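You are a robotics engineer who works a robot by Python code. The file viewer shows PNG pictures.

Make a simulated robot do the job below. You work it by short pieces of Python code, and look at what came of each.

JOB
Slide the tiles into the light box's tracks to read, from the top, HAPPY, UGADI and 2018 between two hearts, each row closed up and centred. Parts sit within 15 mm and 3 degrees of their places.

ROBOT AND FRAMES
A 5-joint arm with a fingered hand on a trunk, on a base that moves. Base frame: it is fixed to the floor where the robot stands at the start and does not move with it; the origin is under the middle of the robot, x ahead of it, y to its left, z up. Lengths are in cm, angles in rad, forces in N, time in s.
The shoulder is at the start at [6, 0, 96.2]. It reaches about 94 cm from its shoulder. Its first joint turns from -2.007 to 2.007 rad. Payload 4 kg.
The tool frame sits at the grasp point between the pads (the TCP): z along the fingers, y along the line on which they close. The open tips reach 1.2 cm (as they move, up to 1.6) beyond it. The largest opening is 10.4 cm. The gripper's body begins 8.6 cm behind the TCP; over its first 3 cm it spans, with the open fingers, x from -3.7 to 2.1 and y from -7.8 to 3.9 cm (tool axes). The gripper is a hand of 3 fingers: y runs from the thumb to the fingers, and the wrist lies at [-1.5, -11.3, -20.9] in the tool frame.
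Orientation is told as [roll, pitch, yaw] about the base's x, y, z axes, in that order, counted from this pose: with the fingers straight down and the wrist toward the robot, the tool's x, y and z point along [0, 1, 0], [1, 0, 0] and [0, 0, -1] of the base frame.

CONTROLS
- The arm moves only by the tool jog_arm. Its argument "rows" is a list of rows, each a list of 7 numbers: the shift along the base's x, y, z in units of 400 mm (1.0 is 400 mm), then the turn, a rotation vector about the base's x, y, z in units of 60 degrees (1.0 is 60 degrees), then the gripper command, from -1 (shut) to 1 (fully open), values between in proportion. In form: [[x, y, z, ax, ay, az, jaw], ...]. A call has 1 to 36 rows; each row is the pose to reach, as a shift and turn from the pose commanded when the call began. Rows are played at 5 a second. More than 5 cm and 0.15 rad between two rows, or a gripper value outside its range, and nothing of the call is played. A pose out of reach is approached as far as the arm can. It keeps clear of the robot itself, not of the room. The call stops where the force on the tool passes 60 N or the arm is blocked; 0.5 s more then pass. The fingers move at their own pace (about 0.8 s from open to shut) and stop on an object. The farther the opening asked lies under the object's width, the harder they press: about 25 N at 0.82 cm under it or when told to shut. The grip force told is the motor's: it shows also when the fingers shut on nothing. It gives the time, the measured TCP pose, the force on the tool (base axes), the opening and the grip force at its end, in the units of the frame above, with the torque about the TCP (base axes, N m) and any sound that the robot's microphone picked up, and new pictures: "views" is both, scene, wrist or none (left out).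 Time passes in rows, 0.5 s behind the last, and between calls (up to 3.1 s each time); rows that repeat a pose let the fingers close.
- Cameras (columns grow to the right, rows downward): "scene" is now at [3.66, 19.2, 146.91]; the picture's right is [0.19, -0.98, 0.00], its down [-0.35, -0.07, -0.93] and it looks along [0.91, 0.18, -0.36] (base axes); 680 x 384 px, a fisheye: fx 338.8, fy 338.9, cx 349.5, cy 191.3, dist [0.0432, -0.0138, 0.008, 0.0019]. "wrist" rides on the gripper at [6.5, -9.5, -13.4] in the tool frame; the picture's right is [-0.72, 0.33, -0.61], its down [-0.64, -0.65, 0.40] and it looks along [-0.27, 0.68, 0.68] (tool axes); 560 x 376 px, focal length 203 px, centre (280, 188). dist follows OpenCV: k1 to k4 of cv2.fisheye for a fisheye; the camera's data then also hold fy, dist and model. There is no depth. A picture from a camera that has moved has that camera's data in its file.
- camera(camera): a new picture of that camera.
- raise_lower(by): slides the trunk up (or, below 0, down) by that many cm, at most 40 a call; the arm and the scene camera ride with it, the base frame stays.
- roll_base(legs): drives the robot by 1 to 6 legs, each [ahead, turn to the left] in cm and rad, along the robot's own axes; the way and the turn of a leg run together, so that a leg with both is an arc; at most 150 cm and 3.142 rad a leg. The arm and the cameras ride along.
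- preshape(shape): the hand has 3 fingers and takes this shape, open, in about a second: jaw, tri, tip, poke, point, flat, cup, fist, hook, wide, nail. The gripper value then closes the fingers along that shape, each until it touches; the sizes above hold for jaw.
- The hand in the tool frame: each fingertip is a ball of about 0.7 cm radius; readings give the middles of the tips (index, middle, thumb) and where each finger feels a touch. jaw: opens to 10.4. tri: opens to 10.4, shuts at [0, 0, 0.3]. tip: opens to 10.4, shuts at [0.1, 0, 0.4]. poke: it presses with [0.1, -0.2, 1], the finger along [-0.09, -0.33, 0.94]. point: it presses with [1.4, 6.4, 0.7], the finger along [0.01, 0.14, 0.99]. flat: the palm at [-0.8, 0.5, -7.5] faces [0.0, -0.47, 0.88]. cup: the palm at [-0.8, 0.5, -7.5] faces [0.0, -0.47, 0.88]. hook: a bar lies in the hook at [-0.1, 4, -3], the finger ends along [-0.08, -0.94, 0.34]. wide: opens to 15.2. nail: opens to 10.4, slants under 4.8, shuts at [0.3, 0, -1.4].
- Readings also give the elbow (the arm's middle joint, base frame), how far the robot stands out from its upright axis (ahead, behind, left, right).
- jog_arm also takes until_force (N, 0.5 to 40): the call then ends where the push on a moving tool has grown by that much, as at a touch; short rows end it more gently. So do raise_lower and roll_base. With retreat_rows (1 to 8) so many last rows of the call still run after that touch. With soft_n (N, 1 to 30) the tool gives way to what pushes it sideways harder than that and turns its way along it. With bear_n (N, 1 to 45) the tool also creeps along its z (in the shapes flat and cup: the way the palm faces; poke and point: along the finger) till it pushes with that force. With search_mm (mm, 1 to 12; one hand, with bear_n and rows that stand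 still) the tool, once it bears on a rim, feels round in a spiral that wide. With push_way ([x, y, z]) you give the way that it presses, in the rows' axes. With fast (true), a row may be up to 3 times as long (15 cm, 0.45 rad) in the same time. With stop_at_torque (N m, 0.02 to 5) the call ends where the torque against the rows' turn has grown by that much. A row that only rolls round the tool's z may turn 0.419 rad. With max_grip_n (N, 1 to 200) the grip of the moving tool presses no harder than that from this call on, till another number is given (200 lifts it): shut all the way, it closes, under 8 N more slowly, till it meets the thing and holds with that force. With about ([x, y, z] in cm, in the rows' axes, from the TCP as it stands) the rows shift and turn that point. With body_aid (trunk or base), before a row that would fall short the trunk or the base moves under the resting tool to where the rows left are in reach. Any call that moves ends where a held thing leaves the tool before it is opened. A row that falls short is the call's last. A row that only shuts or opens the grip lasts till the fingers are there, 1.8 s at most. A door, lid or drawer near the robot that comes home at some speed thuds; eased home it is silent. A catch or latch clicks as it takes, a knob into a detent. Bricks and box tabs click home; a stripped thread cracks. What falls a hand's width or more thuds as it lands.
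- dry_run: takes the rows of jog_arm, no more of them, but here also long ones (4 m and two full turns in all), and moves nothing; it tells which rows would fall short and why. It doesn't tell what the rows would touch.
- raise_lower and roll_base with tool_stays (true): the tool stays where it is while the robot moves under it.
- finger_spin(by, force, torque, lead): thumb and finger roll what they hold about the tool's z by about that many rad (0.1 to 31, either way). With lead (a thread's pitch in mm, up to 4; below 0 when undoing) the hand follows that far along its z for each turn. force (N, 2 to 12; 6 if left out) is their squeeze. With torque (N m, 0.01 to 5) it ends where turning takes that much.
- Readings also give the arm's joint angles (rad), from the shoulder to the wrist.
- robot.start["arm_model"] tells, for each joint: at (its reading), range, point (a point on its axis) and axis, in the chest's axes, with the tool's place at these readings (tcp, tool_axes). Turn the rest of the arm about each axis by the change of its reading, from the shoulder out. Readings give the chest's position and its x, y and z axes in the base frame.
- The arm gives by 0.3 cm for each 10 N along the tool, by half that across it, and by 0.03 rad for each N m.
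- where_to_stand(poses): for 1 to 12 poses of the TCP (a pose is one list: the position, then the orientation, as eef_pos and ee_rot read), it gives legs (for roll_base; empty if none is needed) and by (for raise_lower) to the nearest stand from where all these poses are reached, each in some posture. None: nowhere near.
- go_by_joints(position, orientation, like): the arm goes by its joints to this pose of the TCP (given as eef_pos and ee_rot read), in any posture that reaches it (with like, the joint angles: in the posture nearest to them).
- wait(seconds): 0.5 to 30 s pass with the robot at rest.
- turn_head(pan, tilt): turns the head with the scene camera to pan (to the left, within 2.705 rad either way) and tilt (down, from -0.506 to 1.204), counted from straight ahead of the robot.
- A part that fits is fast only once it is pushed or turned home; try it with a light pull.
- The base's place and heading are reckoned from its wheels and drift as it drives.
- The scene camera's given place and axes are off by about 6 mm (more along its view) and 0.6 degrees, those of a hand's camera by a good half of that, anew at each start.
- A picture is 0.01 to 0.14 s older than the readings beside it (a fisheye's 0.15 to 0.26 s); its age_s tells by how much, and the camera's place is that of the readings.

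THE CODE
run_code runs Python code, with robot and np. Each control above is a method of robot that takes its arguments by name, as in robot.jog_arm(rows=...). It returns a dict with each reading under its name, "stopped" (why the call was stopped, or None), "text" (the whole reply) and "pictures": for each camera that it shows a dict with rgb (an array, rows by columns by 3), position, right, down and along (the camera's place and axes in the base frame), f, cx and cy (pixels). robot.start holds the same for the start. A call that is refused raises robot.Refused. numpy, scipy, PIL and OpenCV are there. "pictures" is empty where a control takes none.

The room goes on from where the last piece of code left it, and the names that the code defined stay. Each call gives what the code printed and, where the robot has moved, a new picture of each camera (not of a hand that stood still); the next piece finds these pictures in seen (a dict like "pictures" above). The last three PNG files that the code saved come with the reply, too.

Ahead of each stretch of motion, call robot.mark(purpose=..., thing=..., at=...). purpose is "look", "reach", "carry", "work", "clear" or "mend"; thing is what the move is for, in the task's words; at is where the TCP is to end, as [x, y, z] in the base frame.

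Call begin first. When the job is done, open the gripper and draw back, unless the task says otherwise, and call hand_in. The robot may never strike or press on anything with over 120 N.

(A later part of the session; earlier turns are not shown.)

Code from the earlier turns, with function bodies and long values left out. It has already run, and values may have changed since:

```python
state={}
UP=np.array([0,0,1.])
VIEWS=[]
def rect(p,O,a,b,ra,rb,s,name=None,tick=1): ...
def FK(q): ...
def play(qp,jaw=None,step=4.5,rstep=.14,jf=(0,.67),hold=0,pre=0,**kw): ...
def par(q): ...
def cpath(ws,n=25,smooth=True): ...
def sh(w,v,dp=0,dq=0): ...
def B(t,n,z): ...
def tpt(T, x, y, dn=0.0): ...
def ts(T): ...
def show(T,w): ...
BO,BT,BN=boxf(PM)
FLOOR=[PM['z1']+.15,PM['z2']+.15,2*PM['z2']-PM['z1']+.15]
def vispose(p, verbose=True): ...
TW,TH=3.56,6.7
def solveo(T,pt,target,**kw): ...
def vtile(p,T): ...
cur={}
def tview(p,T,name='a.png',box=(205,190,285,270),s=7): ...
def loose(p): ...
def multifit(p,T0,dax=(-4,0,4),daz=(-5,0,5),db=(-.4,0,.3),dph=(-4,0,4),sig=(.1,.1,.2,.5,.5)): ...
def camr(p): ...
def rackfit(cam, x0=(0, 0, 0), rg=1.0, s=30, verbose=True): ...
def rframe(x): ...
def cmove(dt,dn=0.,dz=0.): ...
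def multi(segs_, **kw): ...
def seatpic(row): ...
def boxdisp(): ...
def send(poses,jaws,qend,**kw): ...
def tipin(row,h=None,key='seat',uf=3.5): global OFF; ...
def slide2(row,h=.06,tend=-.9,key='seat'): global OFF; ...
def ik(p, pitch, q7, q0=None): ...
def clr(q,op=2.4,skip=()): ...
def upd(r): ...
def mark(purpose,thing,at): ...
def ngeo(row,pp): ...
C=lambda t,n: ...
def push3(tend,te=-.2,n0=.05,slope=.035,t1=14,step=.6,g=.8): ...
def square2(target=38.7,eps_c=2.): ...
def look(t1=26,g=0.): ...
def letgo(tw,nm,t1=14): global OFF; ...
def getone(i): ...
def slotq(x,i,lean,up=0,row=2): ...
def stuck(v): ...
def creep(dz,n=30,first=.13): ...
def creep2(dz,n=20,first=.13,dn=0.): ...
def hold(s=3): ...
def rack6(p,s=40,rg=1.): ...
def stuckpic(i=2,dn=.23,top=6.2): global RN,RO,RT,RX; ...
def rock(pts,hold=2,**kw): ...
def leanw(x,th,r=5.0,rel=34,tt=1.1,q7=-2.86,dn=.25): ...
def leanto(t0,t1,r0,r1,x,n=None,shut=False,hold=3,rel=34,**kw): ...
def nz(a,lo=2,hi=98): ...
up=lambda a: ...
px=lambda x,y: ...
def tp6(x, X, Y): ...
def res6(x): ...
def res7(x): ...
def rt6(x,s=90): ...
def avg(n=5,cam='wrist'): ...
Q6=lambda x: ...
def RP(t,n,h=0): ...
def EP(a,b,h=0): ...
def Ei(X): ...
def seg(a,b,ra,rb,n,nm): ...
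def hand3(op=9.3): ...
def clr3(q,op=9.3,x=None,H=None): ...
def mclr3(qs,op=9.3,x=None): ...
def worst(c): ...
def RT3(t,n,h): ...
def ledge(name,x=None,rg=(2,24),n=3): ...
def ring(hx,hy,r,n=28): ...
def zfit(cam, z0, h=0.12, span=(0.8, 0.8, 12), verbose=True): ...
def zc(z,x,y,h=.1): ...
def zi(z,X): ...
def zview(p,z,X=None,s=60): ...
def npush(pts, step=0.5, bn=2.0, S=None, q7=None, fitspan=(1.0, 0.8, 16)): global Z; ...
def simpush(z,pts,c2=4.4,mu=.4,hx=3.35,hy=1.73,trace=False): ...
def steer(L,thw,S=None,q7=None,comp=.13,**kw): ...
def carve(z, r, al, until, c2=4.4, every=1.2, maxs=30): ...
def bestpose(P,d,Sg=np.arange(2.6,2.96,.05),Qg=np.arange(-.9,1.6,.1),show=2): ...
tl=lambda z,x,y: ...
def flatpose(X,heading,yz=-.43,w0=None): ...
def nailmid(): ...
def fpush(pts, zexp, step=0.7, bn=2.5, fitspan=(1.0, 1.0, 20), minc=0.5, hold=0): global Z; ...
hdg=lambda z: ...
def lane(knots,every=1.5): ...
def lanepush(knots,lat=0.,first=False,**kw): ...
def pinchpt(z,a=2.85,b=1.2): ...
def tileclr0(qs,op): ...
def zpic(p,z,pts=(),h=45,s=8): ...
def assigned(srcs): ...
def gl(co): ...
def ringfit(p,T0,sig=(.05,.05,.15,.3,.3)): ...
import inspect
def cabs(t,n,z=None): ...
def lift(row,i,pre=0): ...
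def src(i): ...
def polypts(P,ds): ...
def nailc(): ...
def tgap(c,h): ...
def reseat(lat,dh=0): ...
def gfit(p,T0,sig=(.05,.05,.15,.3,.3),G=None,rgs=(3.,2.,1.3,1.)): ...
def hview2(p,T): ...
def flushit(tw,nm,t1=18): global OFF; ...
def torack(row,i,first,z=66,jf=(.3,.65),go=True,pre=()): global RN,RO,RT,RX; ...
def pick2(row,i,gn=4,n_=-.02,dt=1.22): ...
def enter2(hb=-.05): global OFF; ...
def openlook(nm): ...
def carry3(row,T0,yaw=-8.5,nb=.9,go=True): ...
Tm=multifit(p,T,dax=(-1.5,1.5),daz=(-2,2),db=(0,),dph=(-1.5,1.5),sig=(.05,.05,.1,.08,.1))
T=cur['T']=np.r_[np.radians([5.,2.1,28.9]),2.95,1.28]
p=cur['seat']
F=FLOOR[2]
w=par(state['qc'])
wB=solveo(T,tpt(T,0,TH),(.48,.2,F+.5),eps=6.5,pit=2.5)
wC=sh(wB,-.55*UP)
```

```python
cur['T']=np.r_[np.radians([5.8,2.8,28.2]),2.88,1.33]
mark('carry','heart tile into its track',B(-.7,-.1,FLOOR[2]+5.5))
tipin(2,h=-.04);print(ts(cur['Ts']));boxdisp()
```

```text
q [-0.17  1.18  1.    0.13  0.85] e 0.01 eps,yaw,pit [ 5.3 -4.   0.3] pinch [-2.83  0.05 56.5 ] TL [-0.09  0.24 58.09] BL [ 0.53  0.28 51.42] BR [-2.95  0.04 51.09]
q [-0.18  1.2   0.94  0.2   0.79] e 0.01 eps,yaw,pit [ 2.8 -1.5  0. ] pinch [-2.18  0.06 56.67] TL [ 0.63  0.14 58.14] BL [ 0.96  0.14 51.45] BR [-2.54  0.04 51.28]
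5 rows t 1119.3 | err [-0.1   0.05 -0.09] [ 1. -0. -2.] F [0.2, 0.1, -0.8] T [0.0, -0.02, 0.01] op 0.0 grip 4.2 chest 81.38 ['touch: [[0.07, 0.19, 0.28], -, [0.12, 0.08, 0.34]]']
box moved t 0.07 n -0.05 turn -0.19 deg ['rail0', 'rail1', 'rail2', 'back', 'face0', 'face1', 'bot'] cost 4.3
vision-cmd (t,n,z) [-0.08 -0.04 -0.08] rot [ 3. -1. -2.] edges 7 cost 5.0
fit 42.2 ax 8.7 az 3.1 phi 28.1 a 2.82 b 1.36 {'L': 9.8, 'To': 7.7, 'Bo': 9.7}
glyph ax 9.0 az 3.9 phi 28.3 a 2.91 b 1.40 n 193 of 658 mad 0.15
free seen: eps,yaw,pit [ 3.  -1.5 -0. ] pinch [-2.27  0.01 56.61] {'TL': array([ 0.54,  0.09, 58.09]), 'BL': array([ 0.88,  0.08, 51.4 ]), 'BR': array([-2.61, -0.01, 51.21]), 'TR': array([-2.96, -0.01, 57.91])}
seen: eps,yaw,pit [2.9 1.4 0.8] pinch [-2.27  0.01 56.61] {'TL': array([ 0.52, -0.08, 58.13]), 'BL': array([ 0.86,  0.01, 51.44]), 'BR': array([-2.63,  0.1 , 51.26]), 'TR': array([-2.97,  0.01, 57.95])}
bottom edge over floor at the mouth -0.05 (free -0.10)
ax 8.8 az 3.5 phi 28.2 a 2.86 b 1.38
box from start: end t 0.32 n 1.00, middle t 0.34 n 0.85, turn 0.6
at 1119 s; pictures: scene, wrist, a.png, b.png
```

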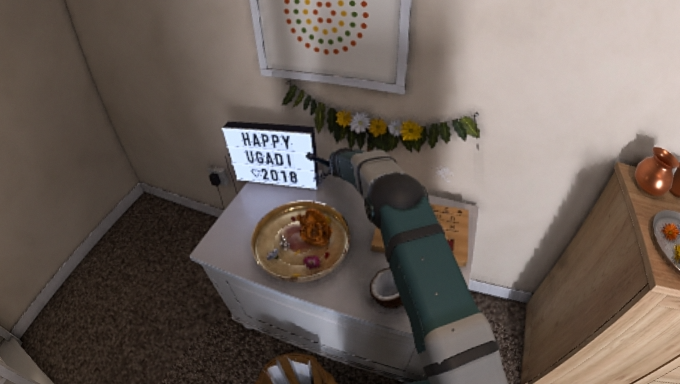

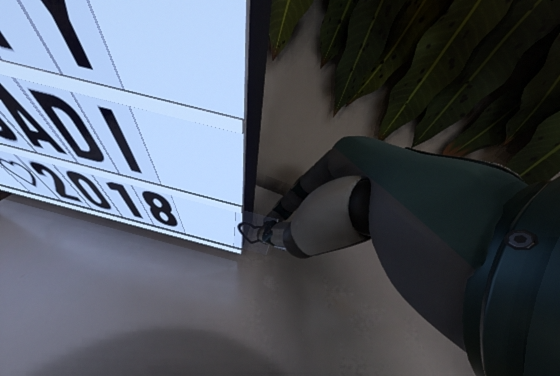

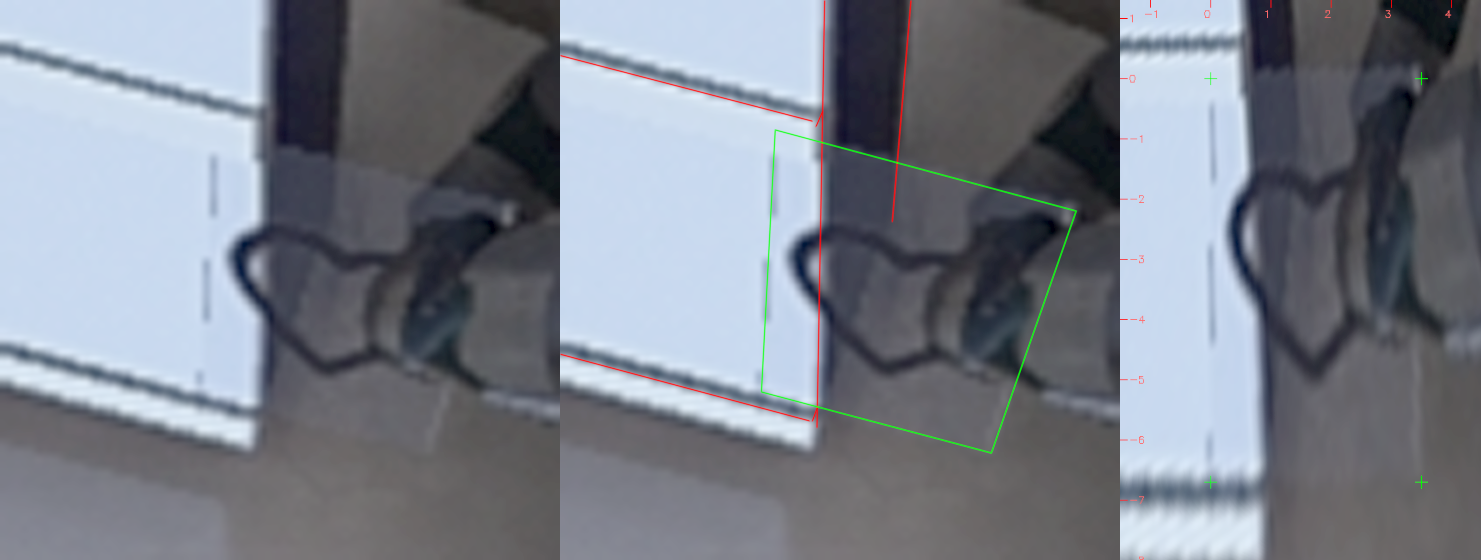

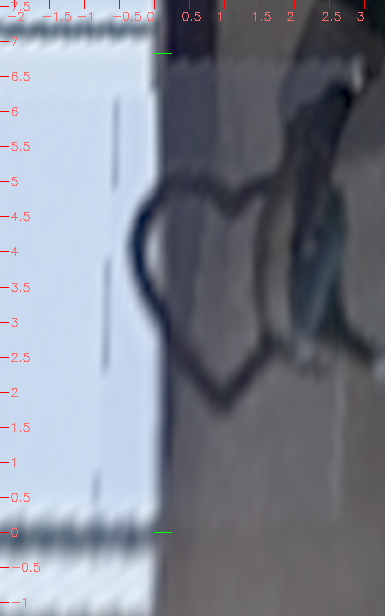

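```python
slide2(2,h=-.03,tend=-.6);print(state['r'].get('touch'));boxdisp()
p=cur['in'];loose(p);rect(p['lcam'],B(0,-.08,0),-BT,UP,(-7.5,2.5),(50,59.5),80,'c.png',1)
```

```text
q [-0.18  1.2   0.94  0.19  0.8 ] e 0.01 eps,yaw,pit [ 2.9 -1.4  0. ] pinch [-2.09  0.02 56.71] TL [ 0.72  0.09 58.18] BL [ 1.05  0.09 51.49] BR [-2.44  0.   51.31]
q [-0.2   1.23  0.87  0.23  0.78] e 0.01 eps,yaw,pit [ 2.4 -0.   0. ] pinch [-0.57 -0.05 56.84] TL [ 2.25 -0.05 58.29] BL [ 2.53 -0.05 51.59] BR [-0.97 -0.05 51.45]
8 rows t 1121.1 | err [-0.31  0.03 -0.01] [ 1. -2. -5.] F [0.2, 0.1, 0.3] T [0.02, 0.0, 0.0] op 0.0 grip 4.1 chest 81.38 ['touch: [[0.08, 0.17, 0.28], -, [0.21, 0.11, 0.22]]']
box moved t 0.04 n -0.10 turn -0.05 deg ['rail0', 'rail1', 'rail2', 'back', 'face0', 'face1', 'bot'] cost 7.4
vision-cmd (t,n,z) [-0.11 -0.17 -0.03] rot [ 5. -3. -4.] edges 7 cost 7.5
seen: eps,yaw,pit [ 2.7 -0.2  0. ] pinch [-0.71 -0.16 56.81] {'TL': array([ 2.11, -0.15, 58.27]), 'BL': array([ 2.42, -0.15, 51.58]), 'BR': array([-1.07, -0.16, 51.41]), 'TR': array([-1.39, -0.16, 58.1 ])}
[[0.08, 0.17, 0.28], None, [0.21, 0.11, 0.22]]
box from start: end t 0.34 n 0.93, middle t 0.36 n 0.80, turn 0.5
at 1121 s; pictures: scene, wrist, a.png, b.png, c.png
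```

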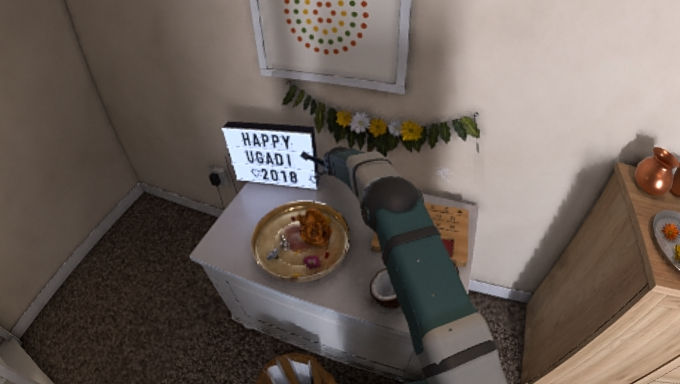

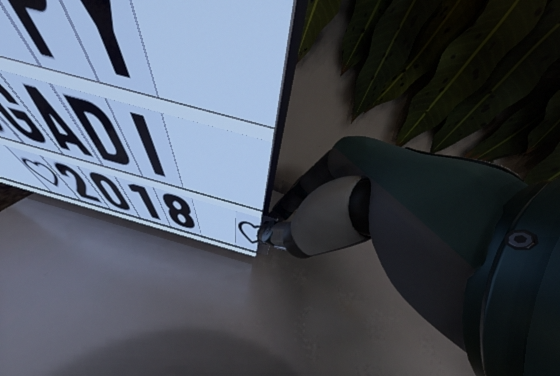

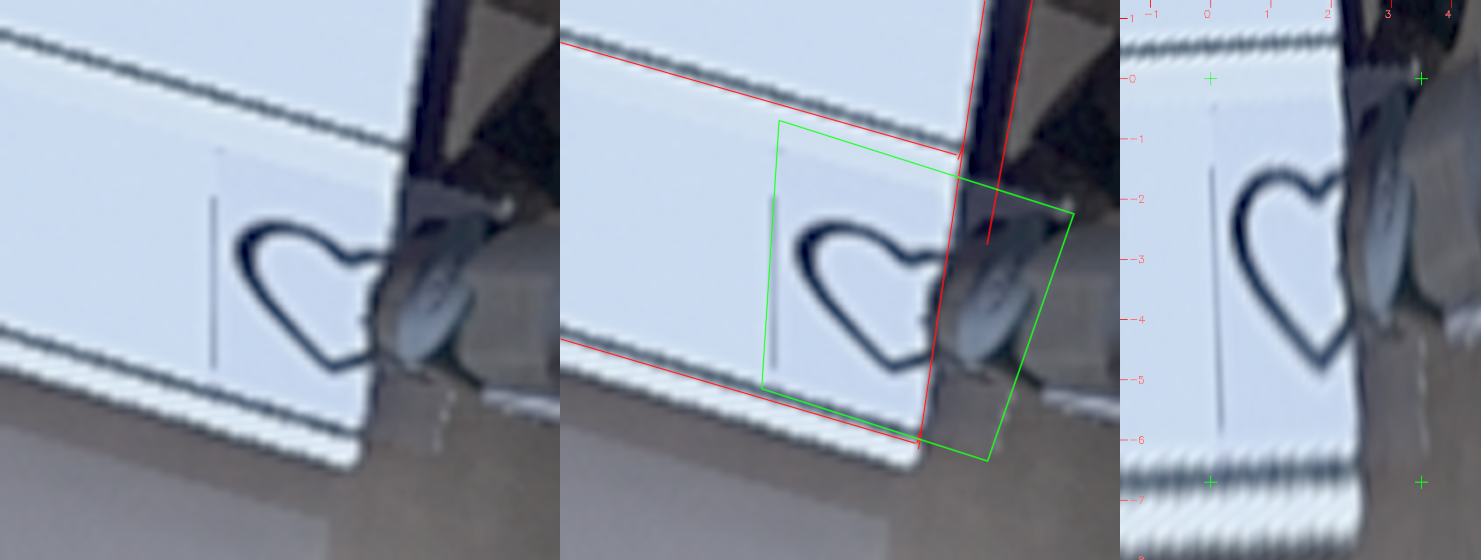

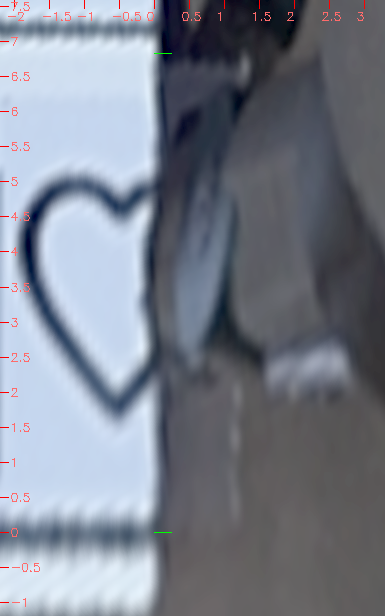

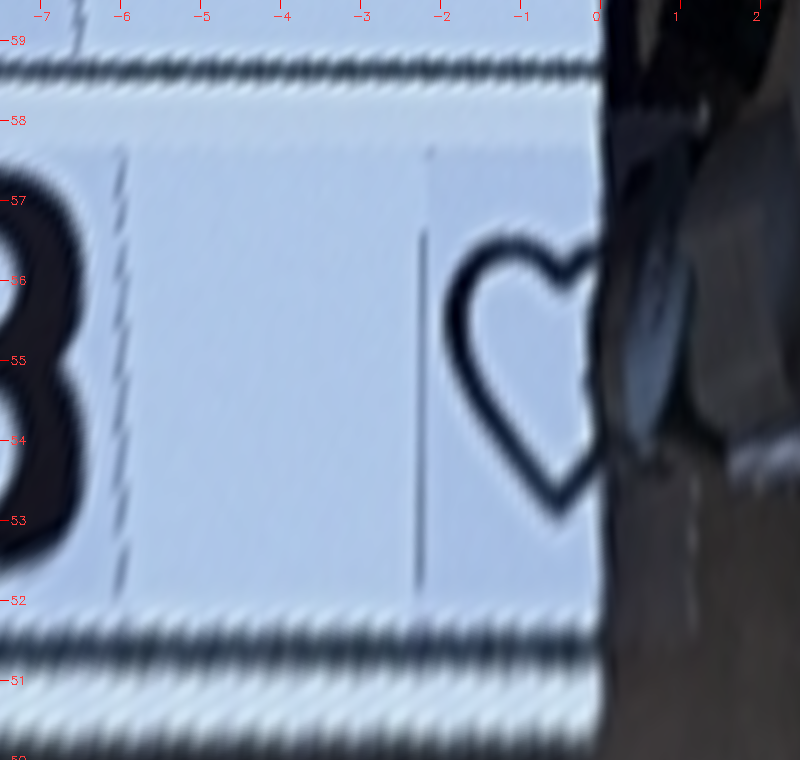

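```python
w=sh(par(state['qc']),.17*BT+.05*BN-.12*UP);q=ik(w[:3],*w[3:])[0]
r=send([FK(q)]*2,[-1,-1],q);print(r.get('touch'))
p=avg(2);vispose(p);loose(p);p['lcam']['rgb']=p['rgb'];rect(p['lcam'],B(0,-.08,0),-BT,UP,(-7.5,2.5),(50,59.5),80,'b.png',1)
openlook('heart')
```

```text
2 rows t 1121.6 | err [-0.18 -0.16  0.13] [ 5. -3. -7.] F [-0.6, -0.4, 0.5] T [0.02, 0.0, 0.03] op 0.0 grip 4.3 chest 81.38 ['touch: [[0.12, 0.25, 0.38], -, [0.17, 0.11, 0.35]]']
[[0.12, 0.25, 0.38], None, [0.17, 0.11, 0.35]]
vision-cmd (t,n,z) [-0.19 -0.13 -0.01] rot [ 6. -3. -5.] edges 7 cost 8.9
2 rows t 1123.0 | err [-0.17 -0.14  0.1 ] [ 4. -3. -7.] F [0.4, 0.1, 0.2] T [0.03, -0.01, -0.01] op 2.92 grip 0.0 chest 81.38 ['mean force: [-0.21, 0.12, 0.25]']
[[-0.02, 2.08, 0.38], [-0.87, -0.4, -4.82], [-0.02, -2.1, 0.31]] None
vision-cmd (t,n,z) [-0.18 -0.16 -0.01] rot [ 5. -3. -6.] edges 7 cost 4.3
at 1123 s; pictures: scene, wrist, b.png, c.png
```

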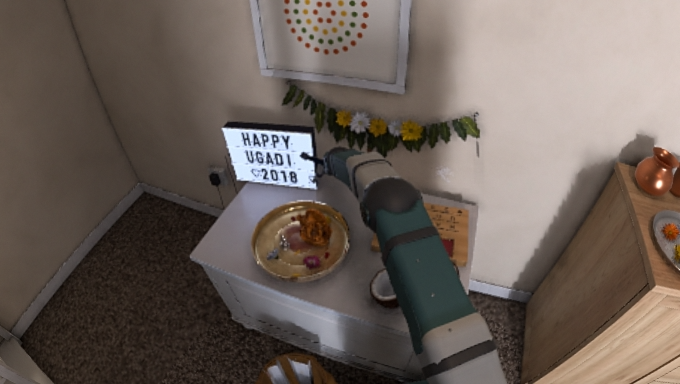

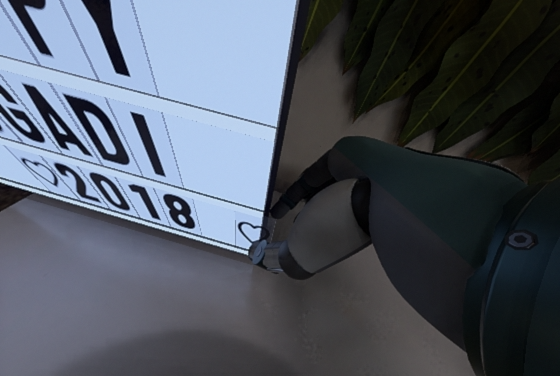

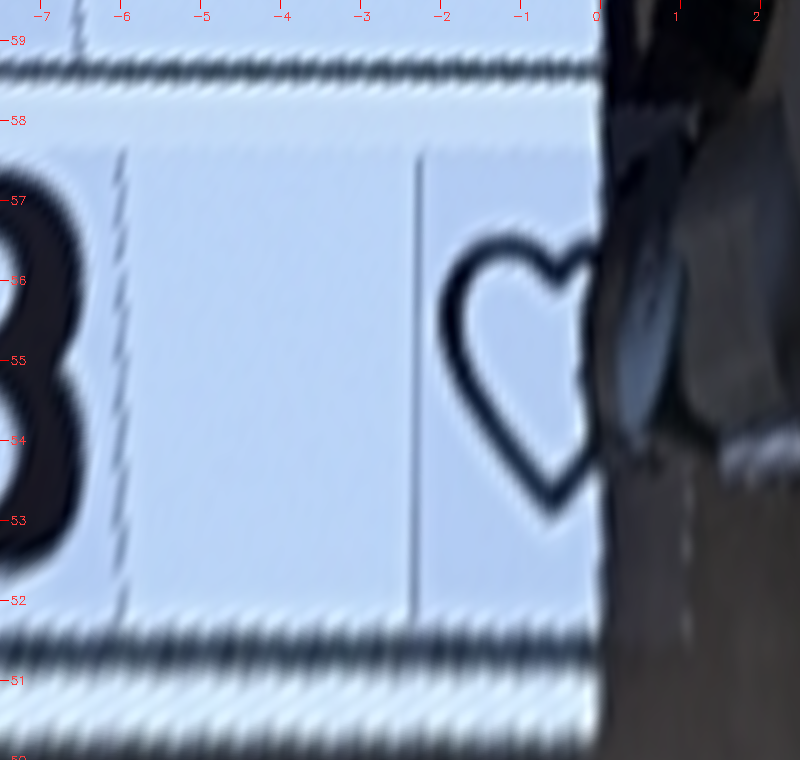

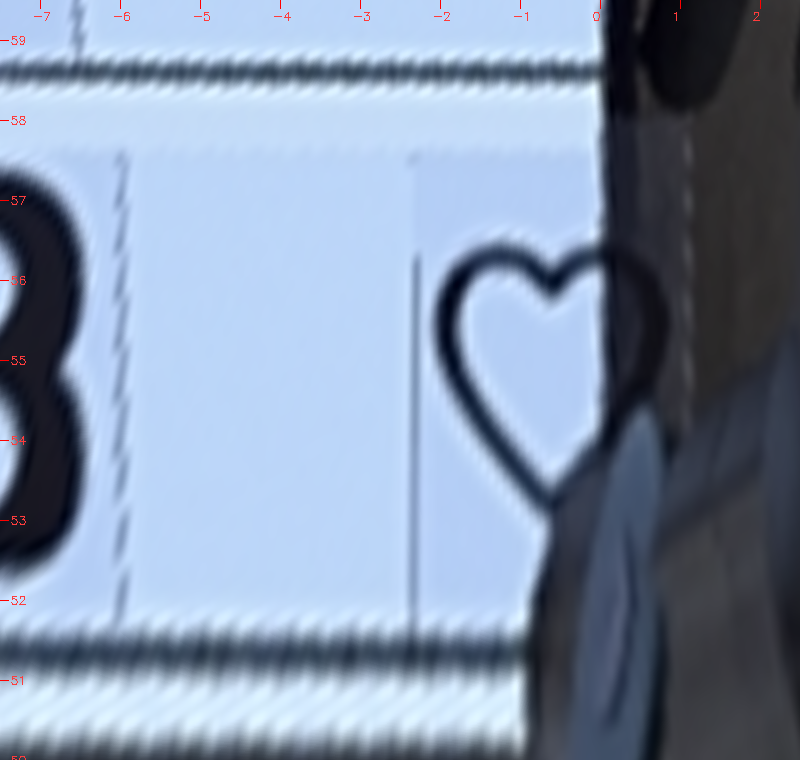

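```python
flushit(-1.15,'heart',t1=24)
```

```text
17 {'box': (1.0, 'i1'), 'wall': (2.8, 'palm'), 'idol': (2.5, 'cam'), 'plate': (3.6, 't1'), 'table': (3.8, 'thumb'), 'coco': (20.0, 'fore')} tile (0.72, 'i1')
28 rows t 1128.9 | err [-0.06  0.1  -0.13] [ 2. -2.  0.] F [0.2, 0.0, 0.5] T [-0.02, 0.0, -0.01] op 9.57 grip 0.0 chest 81.38 []
None
box moved t -0.04 n 0.10 turn 0.30 deg ['rail0', 'rail1', 'rail2', 'left2', 'bot'] cost 13.0
vision-cmd (t,n,z) [ 0.08 -0.11 -0.22] rot [ 3. -1.  1.] edges 5 cost 13.1
nail corner [-0.33 -0.18 53.95] nominal [-0.34 -0.19 53.95] tips [-0.01  5.5   0.37]
box from start: end t 0.32 n 1.00, middle t 0.34 n 0.81, turn 0.7
at 1129 s; pictures: scene, wrist, a.png, b.png
```

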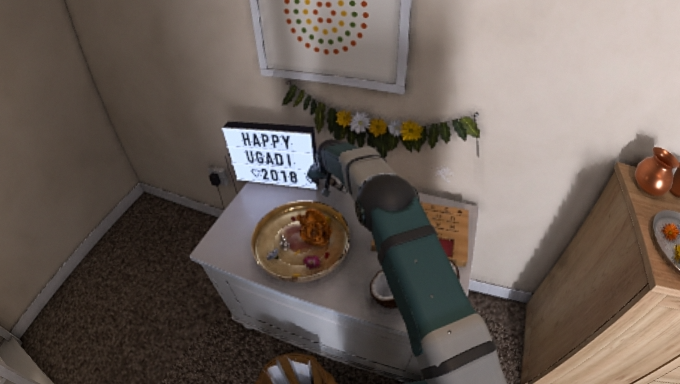

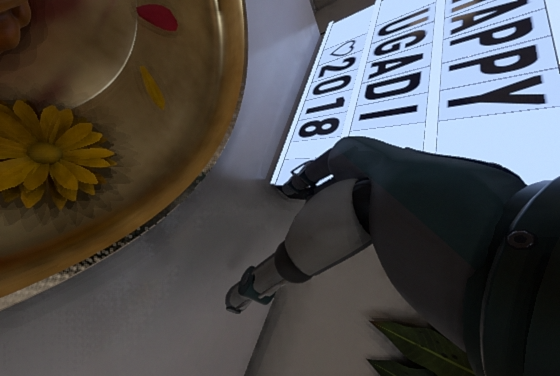

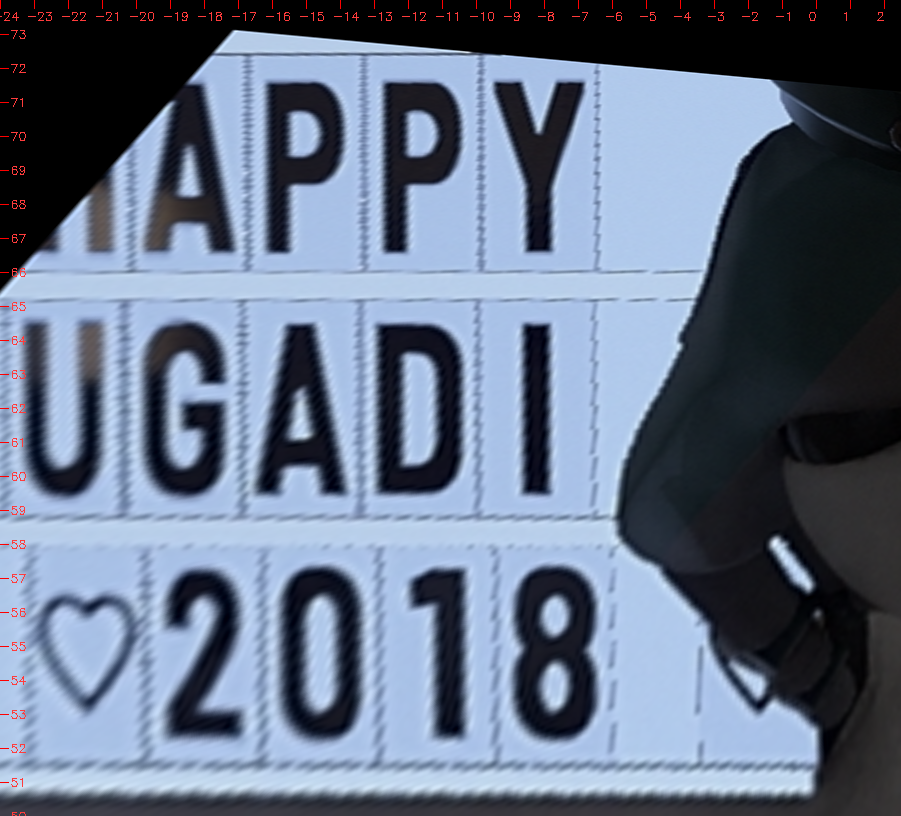

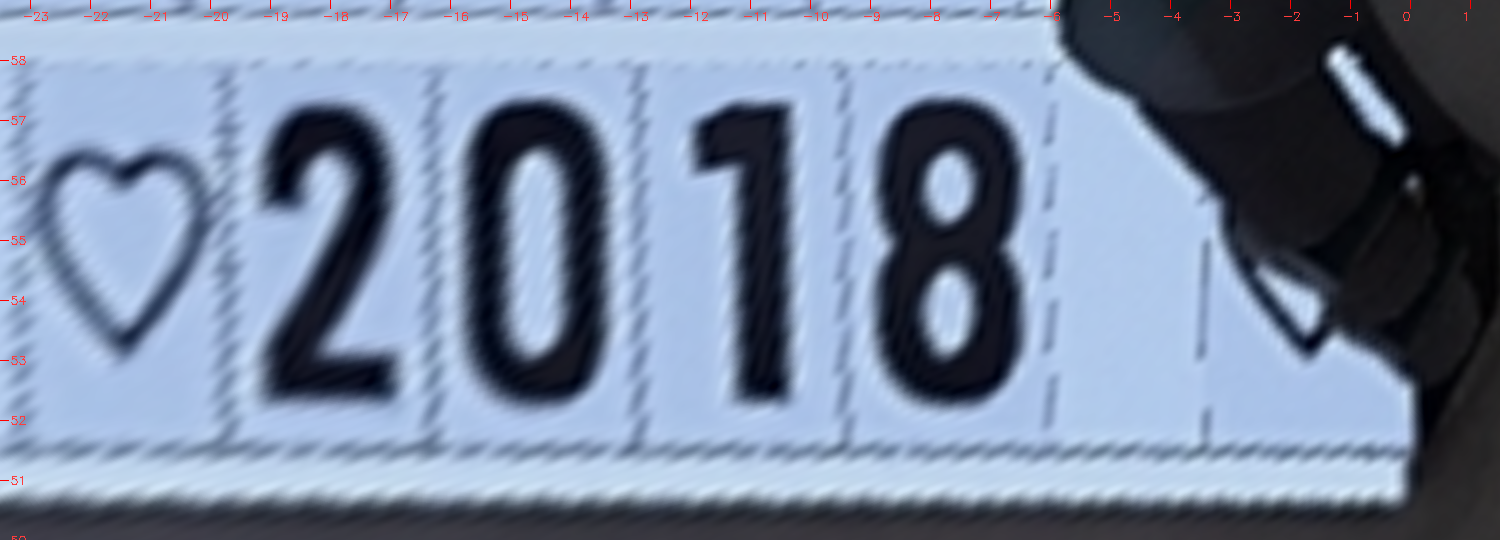

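```python
t,n,z=cur['nc']
w1=[cmove(.02,.16,.1)];w2=[cmove(1.0,.19,.1),cmove(3.4-t,.22,.1)]
mark('work','push the heart tile along its track',cmove(4.65-t,.2))
r=multi([dict(ws=w1,step=.2),dict(ws=w2,step=.4)]);print(r['fingertips'][0],r.get('touch'))
look(t1=26,g=.8);boxdisp()
rect(cur['push']['lcam'],B(0,-.08,0),-BT,UP,(-26,1.5),(50,59),46,'b.png',1)
```

```text
14 rows t 1132.1 | err [-0.13 -0.05 -0.12] [1. 2. 1.] F [-1.1, 0.1, 0.9] T [0.01, 0.02, 0.01] op 9.57 grip 0.0 chest 81.38 ['touch: [[-0.62, 6.11, 0.7], -, -]']
[-0.05, 5.39, 0.38] [[-0.62, 6.11, 0.7], None, None]
box moved t -0.02 n 0.12 turn 0.27 deg ['rail0', 'rail1', 'rail2', 'left1', 'face2', 'left2', 'bot'] cost 12.1
vision-cmd (t,n,z) [-0.06 -0.07 -0.17] rot [3. 2. 1.] edges 7 cost 12.3
nail corner [ 3.16 -0.02 54.09] nominal [ 3.24  0.01 54.09] tips [-0.05  5.39  0.38]
box from start: end t 0.31 n 1.09, middle t 0.34 n 0.85, turn 0.9
at 1132 s; pictures: scene, wrist, a.png, b.png
```

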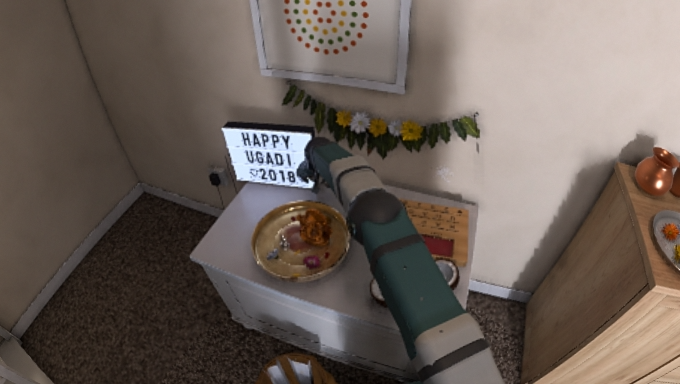

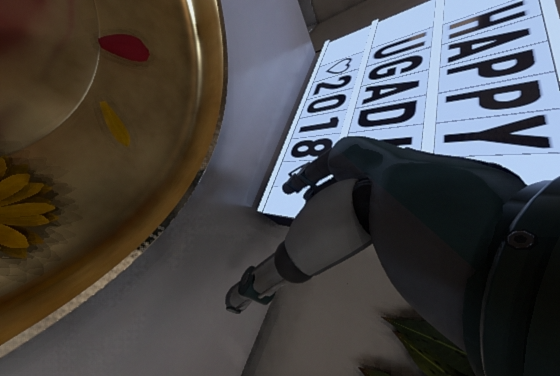

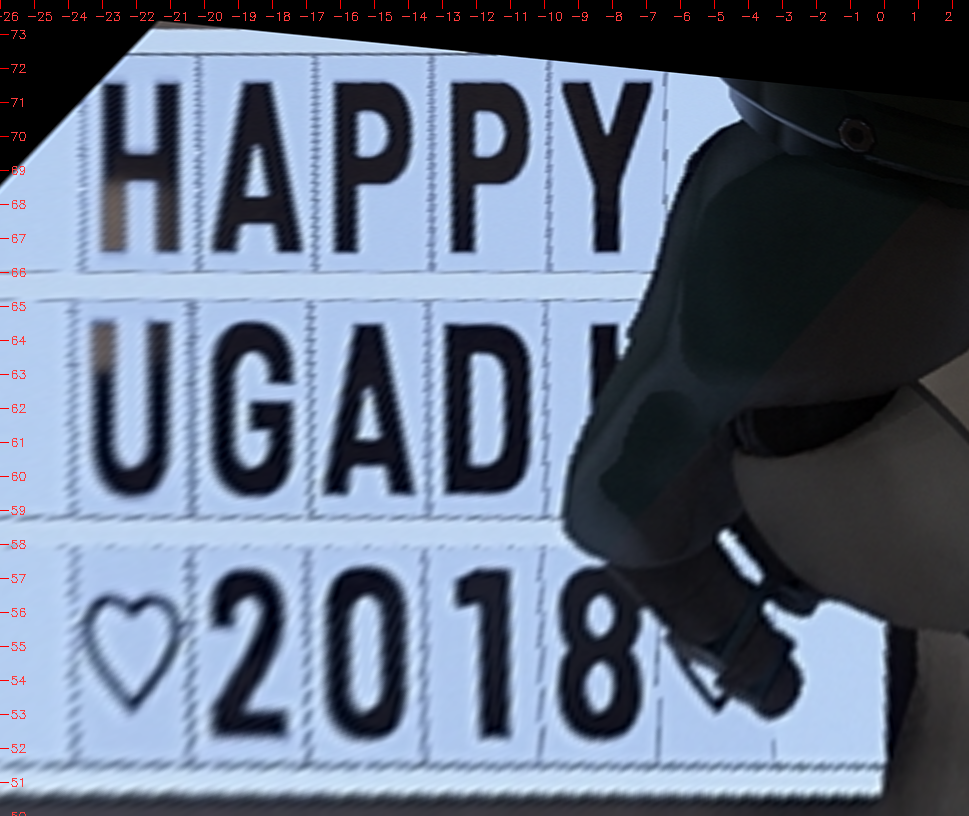

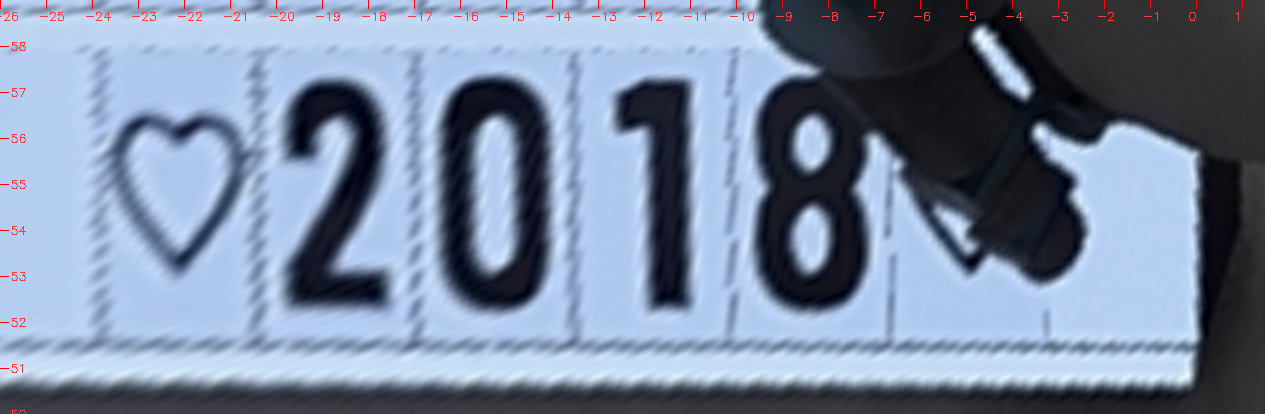

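```python
w2=[cmove(1.44,.04)]
r=multi([dict(ws=w2,step=.3)]);print(r['fingertips'][0],r.get('touch'))
look(t1=31,g=.8);boxdisp()
rect(cur['push']['lcam'],B(0,-.08,0),-BT,UP,(-31,1.5),(50,59),42,'b.png',1)
```

```text
6 rows t 1133.8 | err [-0.18  0.05 -0.18] [ 2.  2. -5.] F [0.1, 0.7, 0.1] T [0.01, -0.02, 0.01] op 9.56 grip 0.2 chest 81.38 ['touch: [[-0.52, 6.04, 0.75], -, -]']
[0.05, 5.31, 0.45] [[-0.52, 6.04, 0.75], None, None]
box moved t -0.04 n 0.07 turn 0.19 deg ['rail0', 'rail1', 'rail2', 'back', 'left1', 'face2', 'left2', 'bot'] cost 13.4
vision-cmd (t,n,z) [-0.03 -0.18 -0.14] rot [ 3.  2. -4.] edges 8 cost 13.2
nail corner [ 4.57 -0.12 54.14] nominal [ 4.73 -0.07 54.12] tips [0.05 5.31 0.45]
box from start: end t 0.28 n 1.15, middle t 0.31 n 0.87, turn 1.1
at 1134 s; pictures: scene, wrist, a.png, b.png
```

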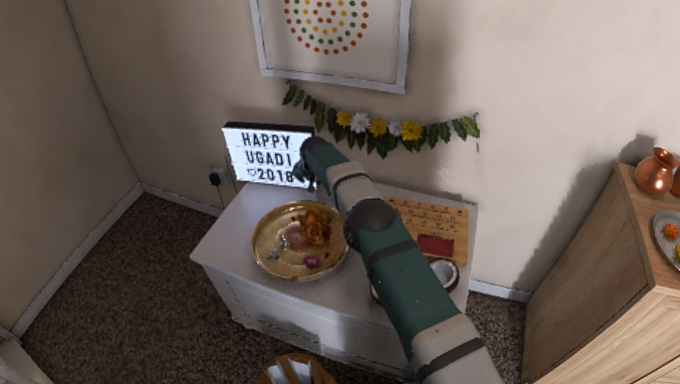

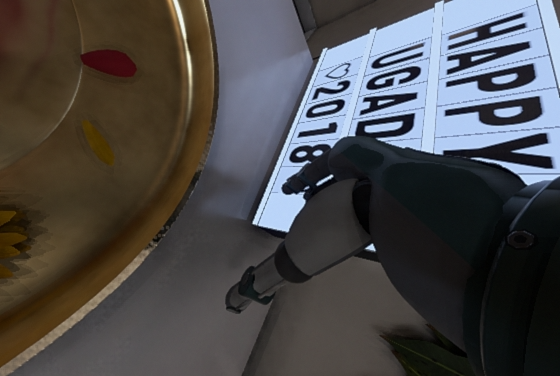

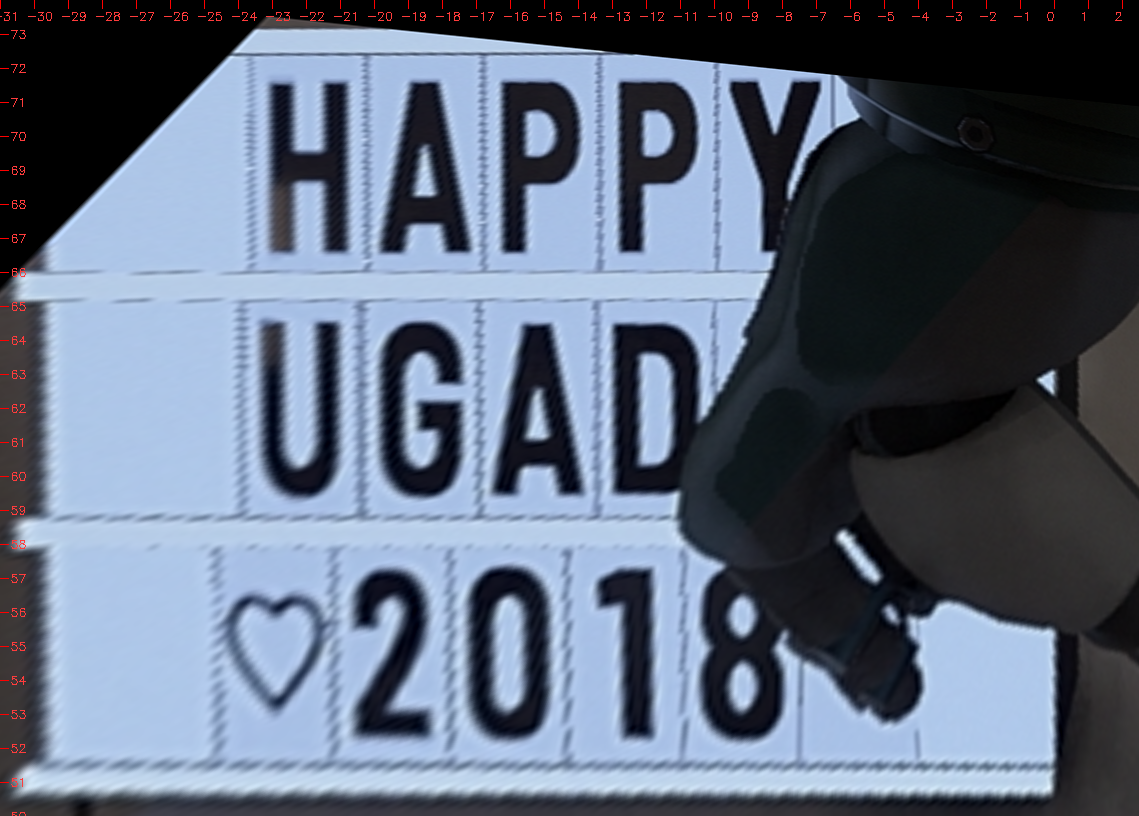

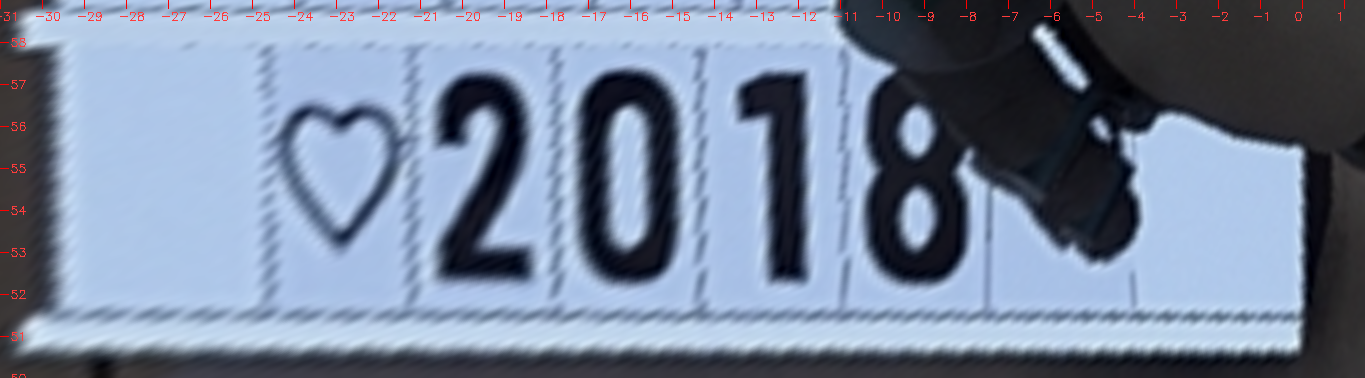

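```python
t,n,z=cur['nc']
w1=[cmove(-.15,-.2),cmove(3.5-t,-.15),cmove(3.5-t,.05)];w2=[cmove(3.85-t,.11),cmove(4.62-t,.15)]
mark('mend','centre the bottom row',w2[-1])
r=multi([dict(ws=w1,step=.45),dict(ws=w2,step=.25)]);print(r['fingertips'][0],r.get('touch'))
look(t1=31,g=.8);boxdisp()
rect(cur['push']['lcam'],B(0,-.08,0),-BT,UP,(-31,1.5),(50,59),42,'b.png',1)
```

```text
10 rows t 1136.3 | err [-0.23  0.    0.02] [ 5.  2. -1.] F [-0.8, 0.7, 0.5] T [0.04, 0.04, 0.09] op 9.18 grip 0.0 chest 81.38 ['touch: [[-0.39, 6.06, 0.82], -, -]']
[0.04, 5.37, 0.24] [[-0.39, 6.06, 0.82], None, None]
box moved t -0.01 n 0.03 turn 0.27 deg ['rail0', 'rail1', 'rail2', 'back', 'left1', 'face2', 'left2', 'bot'] cost 13.1
vision-cmd (t,n,z) [-0.01 -0.21 -0.07] rot [ 4.  3. -3.] edges 8 cost 13.0
nail corner [ 4.72  0.01 54.19] nominal [ 4.81  0.04 54.18] tips [0.04 5.37 0.24]
box from start: end t 0.28 n 1.18, middle t 0.31 n 0.84, turn 1.3
at 1136 s; pictures: scene, wrist, a.png, b.png
```

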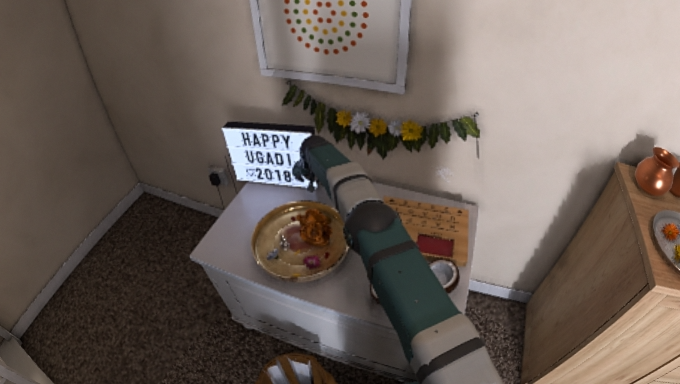

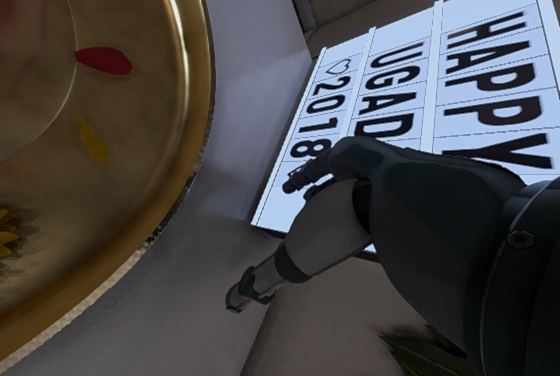

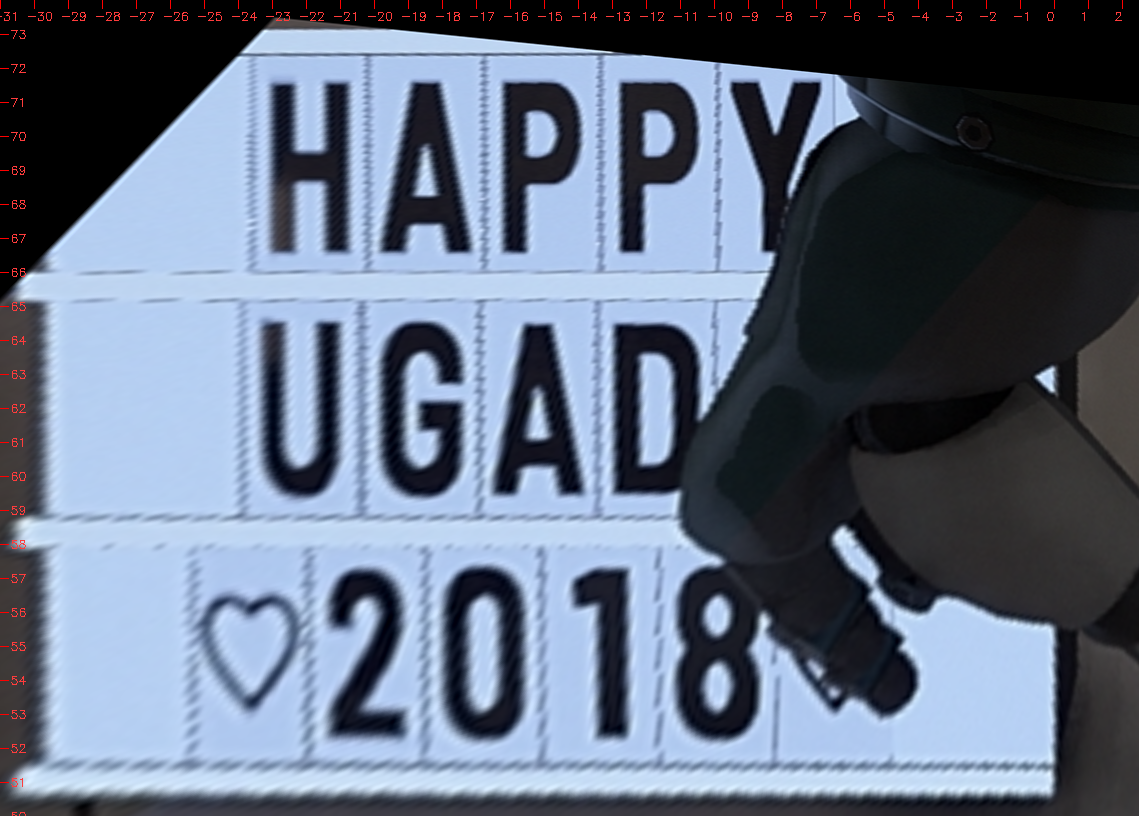

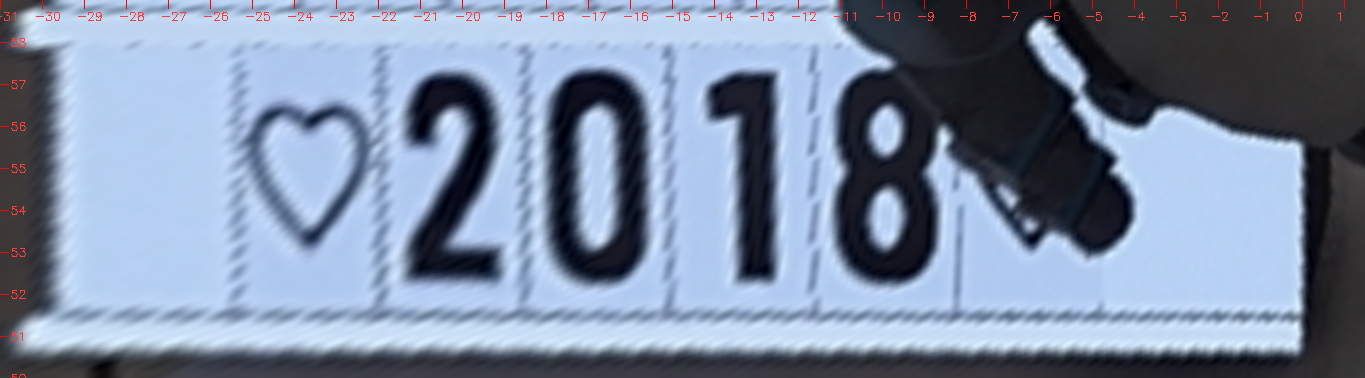

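```python
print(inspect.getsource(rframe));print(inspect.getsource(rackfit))
ids=[i for i,v in enumerate(VIEWS) if v.get('name') in('pre','at')][:3];print(ids)
for i in ids:
    try:x0,_=rackfit(camr(VIEWS[i]),np.zeros(3));print(i,x0)
    except Exception as e:print(i,e)
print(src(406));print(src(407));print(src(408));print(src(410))
```

```text
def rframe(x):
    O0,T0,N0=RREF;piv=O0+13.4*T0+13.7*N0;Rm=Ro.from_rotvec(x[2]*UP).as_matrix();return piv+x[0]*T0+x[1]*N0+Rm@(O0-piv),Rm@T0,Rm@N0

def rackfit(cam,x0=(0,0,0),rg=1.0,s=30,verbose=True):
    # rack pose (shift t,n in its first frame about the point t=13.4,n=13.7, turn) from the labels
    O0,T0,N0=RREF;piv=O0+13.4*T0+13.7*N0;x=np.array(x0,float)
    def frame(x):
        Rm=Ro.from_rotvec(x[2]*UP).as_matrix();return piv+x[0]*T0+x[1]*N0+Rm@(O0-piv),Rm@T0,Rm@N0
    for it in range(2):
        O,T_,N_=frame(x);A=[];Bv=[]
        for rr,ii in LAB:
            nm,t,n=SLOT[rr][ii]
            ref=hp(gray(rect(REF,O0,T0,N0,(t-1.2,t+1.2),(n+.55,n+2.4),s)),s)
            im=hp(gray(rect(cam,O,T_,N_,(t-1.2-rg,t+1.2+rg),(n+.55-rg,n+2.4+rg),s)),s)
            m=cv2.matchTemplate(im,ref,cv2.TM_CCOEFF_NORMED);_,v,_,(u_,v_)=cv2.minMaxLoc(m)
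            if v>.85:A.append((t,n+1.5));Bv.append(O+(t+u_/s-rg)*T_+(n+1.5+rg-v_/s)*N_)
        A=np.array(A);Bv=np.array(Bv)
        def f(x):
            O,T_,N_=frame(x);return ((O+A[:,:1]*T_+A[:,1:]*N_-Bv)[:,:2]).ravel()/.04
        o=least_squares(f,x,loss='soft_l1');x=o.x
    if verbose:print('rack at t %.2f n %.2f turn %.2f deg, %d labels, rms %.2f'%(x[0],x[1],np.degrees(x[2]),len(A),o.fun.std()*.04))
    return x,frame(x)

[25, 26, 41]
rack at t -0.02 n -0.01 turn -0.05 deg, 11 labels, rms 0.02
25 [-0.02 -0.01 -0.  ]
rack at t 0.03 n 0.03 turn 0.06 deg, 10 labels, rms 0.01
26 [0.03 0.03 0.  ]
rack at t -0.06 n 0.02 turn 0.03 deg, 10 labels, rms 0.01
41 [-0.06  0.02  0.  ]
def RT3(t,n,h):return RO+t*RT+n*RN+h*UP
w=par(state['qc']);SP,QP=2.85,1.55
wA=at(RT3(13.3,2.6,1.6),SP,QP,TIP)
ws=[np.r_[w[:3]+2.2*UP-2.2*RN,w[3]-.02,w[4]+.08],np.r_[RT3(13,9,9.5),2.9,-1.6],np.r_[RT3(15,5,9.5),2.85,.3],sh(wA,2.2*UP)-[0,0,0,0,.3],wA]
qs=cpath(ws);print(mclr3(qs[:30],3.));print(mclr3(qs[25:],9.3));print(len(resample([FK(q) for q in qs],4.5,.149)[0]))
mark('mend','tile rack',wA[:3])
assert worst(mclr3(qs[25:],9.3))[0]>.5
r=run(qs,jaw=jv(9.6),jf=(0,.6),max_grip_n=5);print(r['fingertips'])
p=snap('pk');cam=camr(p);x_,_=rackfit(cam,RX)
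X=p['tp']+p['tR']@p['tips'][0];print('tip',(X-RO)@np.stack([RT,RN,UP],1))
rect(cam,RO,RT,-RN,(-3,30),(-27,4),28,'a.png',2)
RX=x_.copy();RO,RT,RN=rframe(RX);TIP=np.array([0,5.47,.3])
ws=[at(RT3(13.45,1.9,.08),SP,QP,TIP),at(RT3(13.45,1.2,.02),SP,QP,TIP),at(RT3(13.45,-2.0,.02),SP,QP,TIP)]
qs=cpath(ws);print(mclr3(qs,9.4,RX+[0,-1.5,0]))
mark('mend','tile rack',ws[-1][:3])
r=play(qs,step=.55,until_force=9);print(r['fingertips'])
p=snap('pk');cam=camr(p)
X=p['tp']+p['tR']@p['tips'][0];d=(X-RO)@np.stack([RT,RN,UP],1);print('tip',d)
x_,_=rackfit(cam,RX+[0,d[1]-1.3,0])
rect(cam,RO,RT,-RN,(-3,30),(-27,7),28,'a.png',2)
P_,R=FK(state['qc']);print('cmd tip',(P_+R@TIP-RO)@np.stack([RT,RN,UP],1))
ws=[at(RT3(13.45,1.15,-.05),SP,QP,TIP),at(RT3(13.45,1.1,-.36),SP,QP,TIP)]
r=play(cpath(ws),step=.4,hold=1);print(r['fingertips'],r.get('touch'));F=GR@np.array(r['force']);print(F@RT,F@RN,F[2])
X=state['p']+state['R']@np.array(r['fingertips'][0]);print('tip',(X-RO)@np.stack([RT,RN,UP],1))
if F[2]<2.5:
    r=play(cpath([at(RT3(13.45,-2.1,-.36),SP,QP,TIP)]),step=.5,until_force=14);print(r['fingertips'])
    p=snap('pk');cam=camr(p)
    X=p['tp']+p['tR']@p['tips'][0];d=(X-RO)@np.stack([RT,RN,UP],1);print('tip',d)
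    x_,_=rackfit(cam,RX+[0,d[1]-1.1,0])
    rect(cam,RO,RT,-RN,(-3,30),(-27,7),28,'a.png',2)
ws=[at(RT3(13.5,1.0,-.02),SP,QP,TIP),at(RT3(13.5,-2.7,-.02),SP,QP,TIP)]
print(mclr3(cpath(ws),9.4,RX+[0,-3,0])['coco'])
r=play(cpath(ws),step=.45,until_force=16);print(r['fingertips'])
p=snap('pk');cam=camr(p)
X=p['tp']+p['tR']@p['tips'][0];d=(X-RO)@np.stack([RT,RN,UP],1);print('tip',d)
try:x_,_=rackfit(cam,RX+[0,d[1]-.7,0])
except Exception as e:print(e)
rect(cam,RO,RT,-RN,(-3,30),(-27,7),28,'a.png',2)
at 1136 s; pictures: none, as the robot has not moved
```

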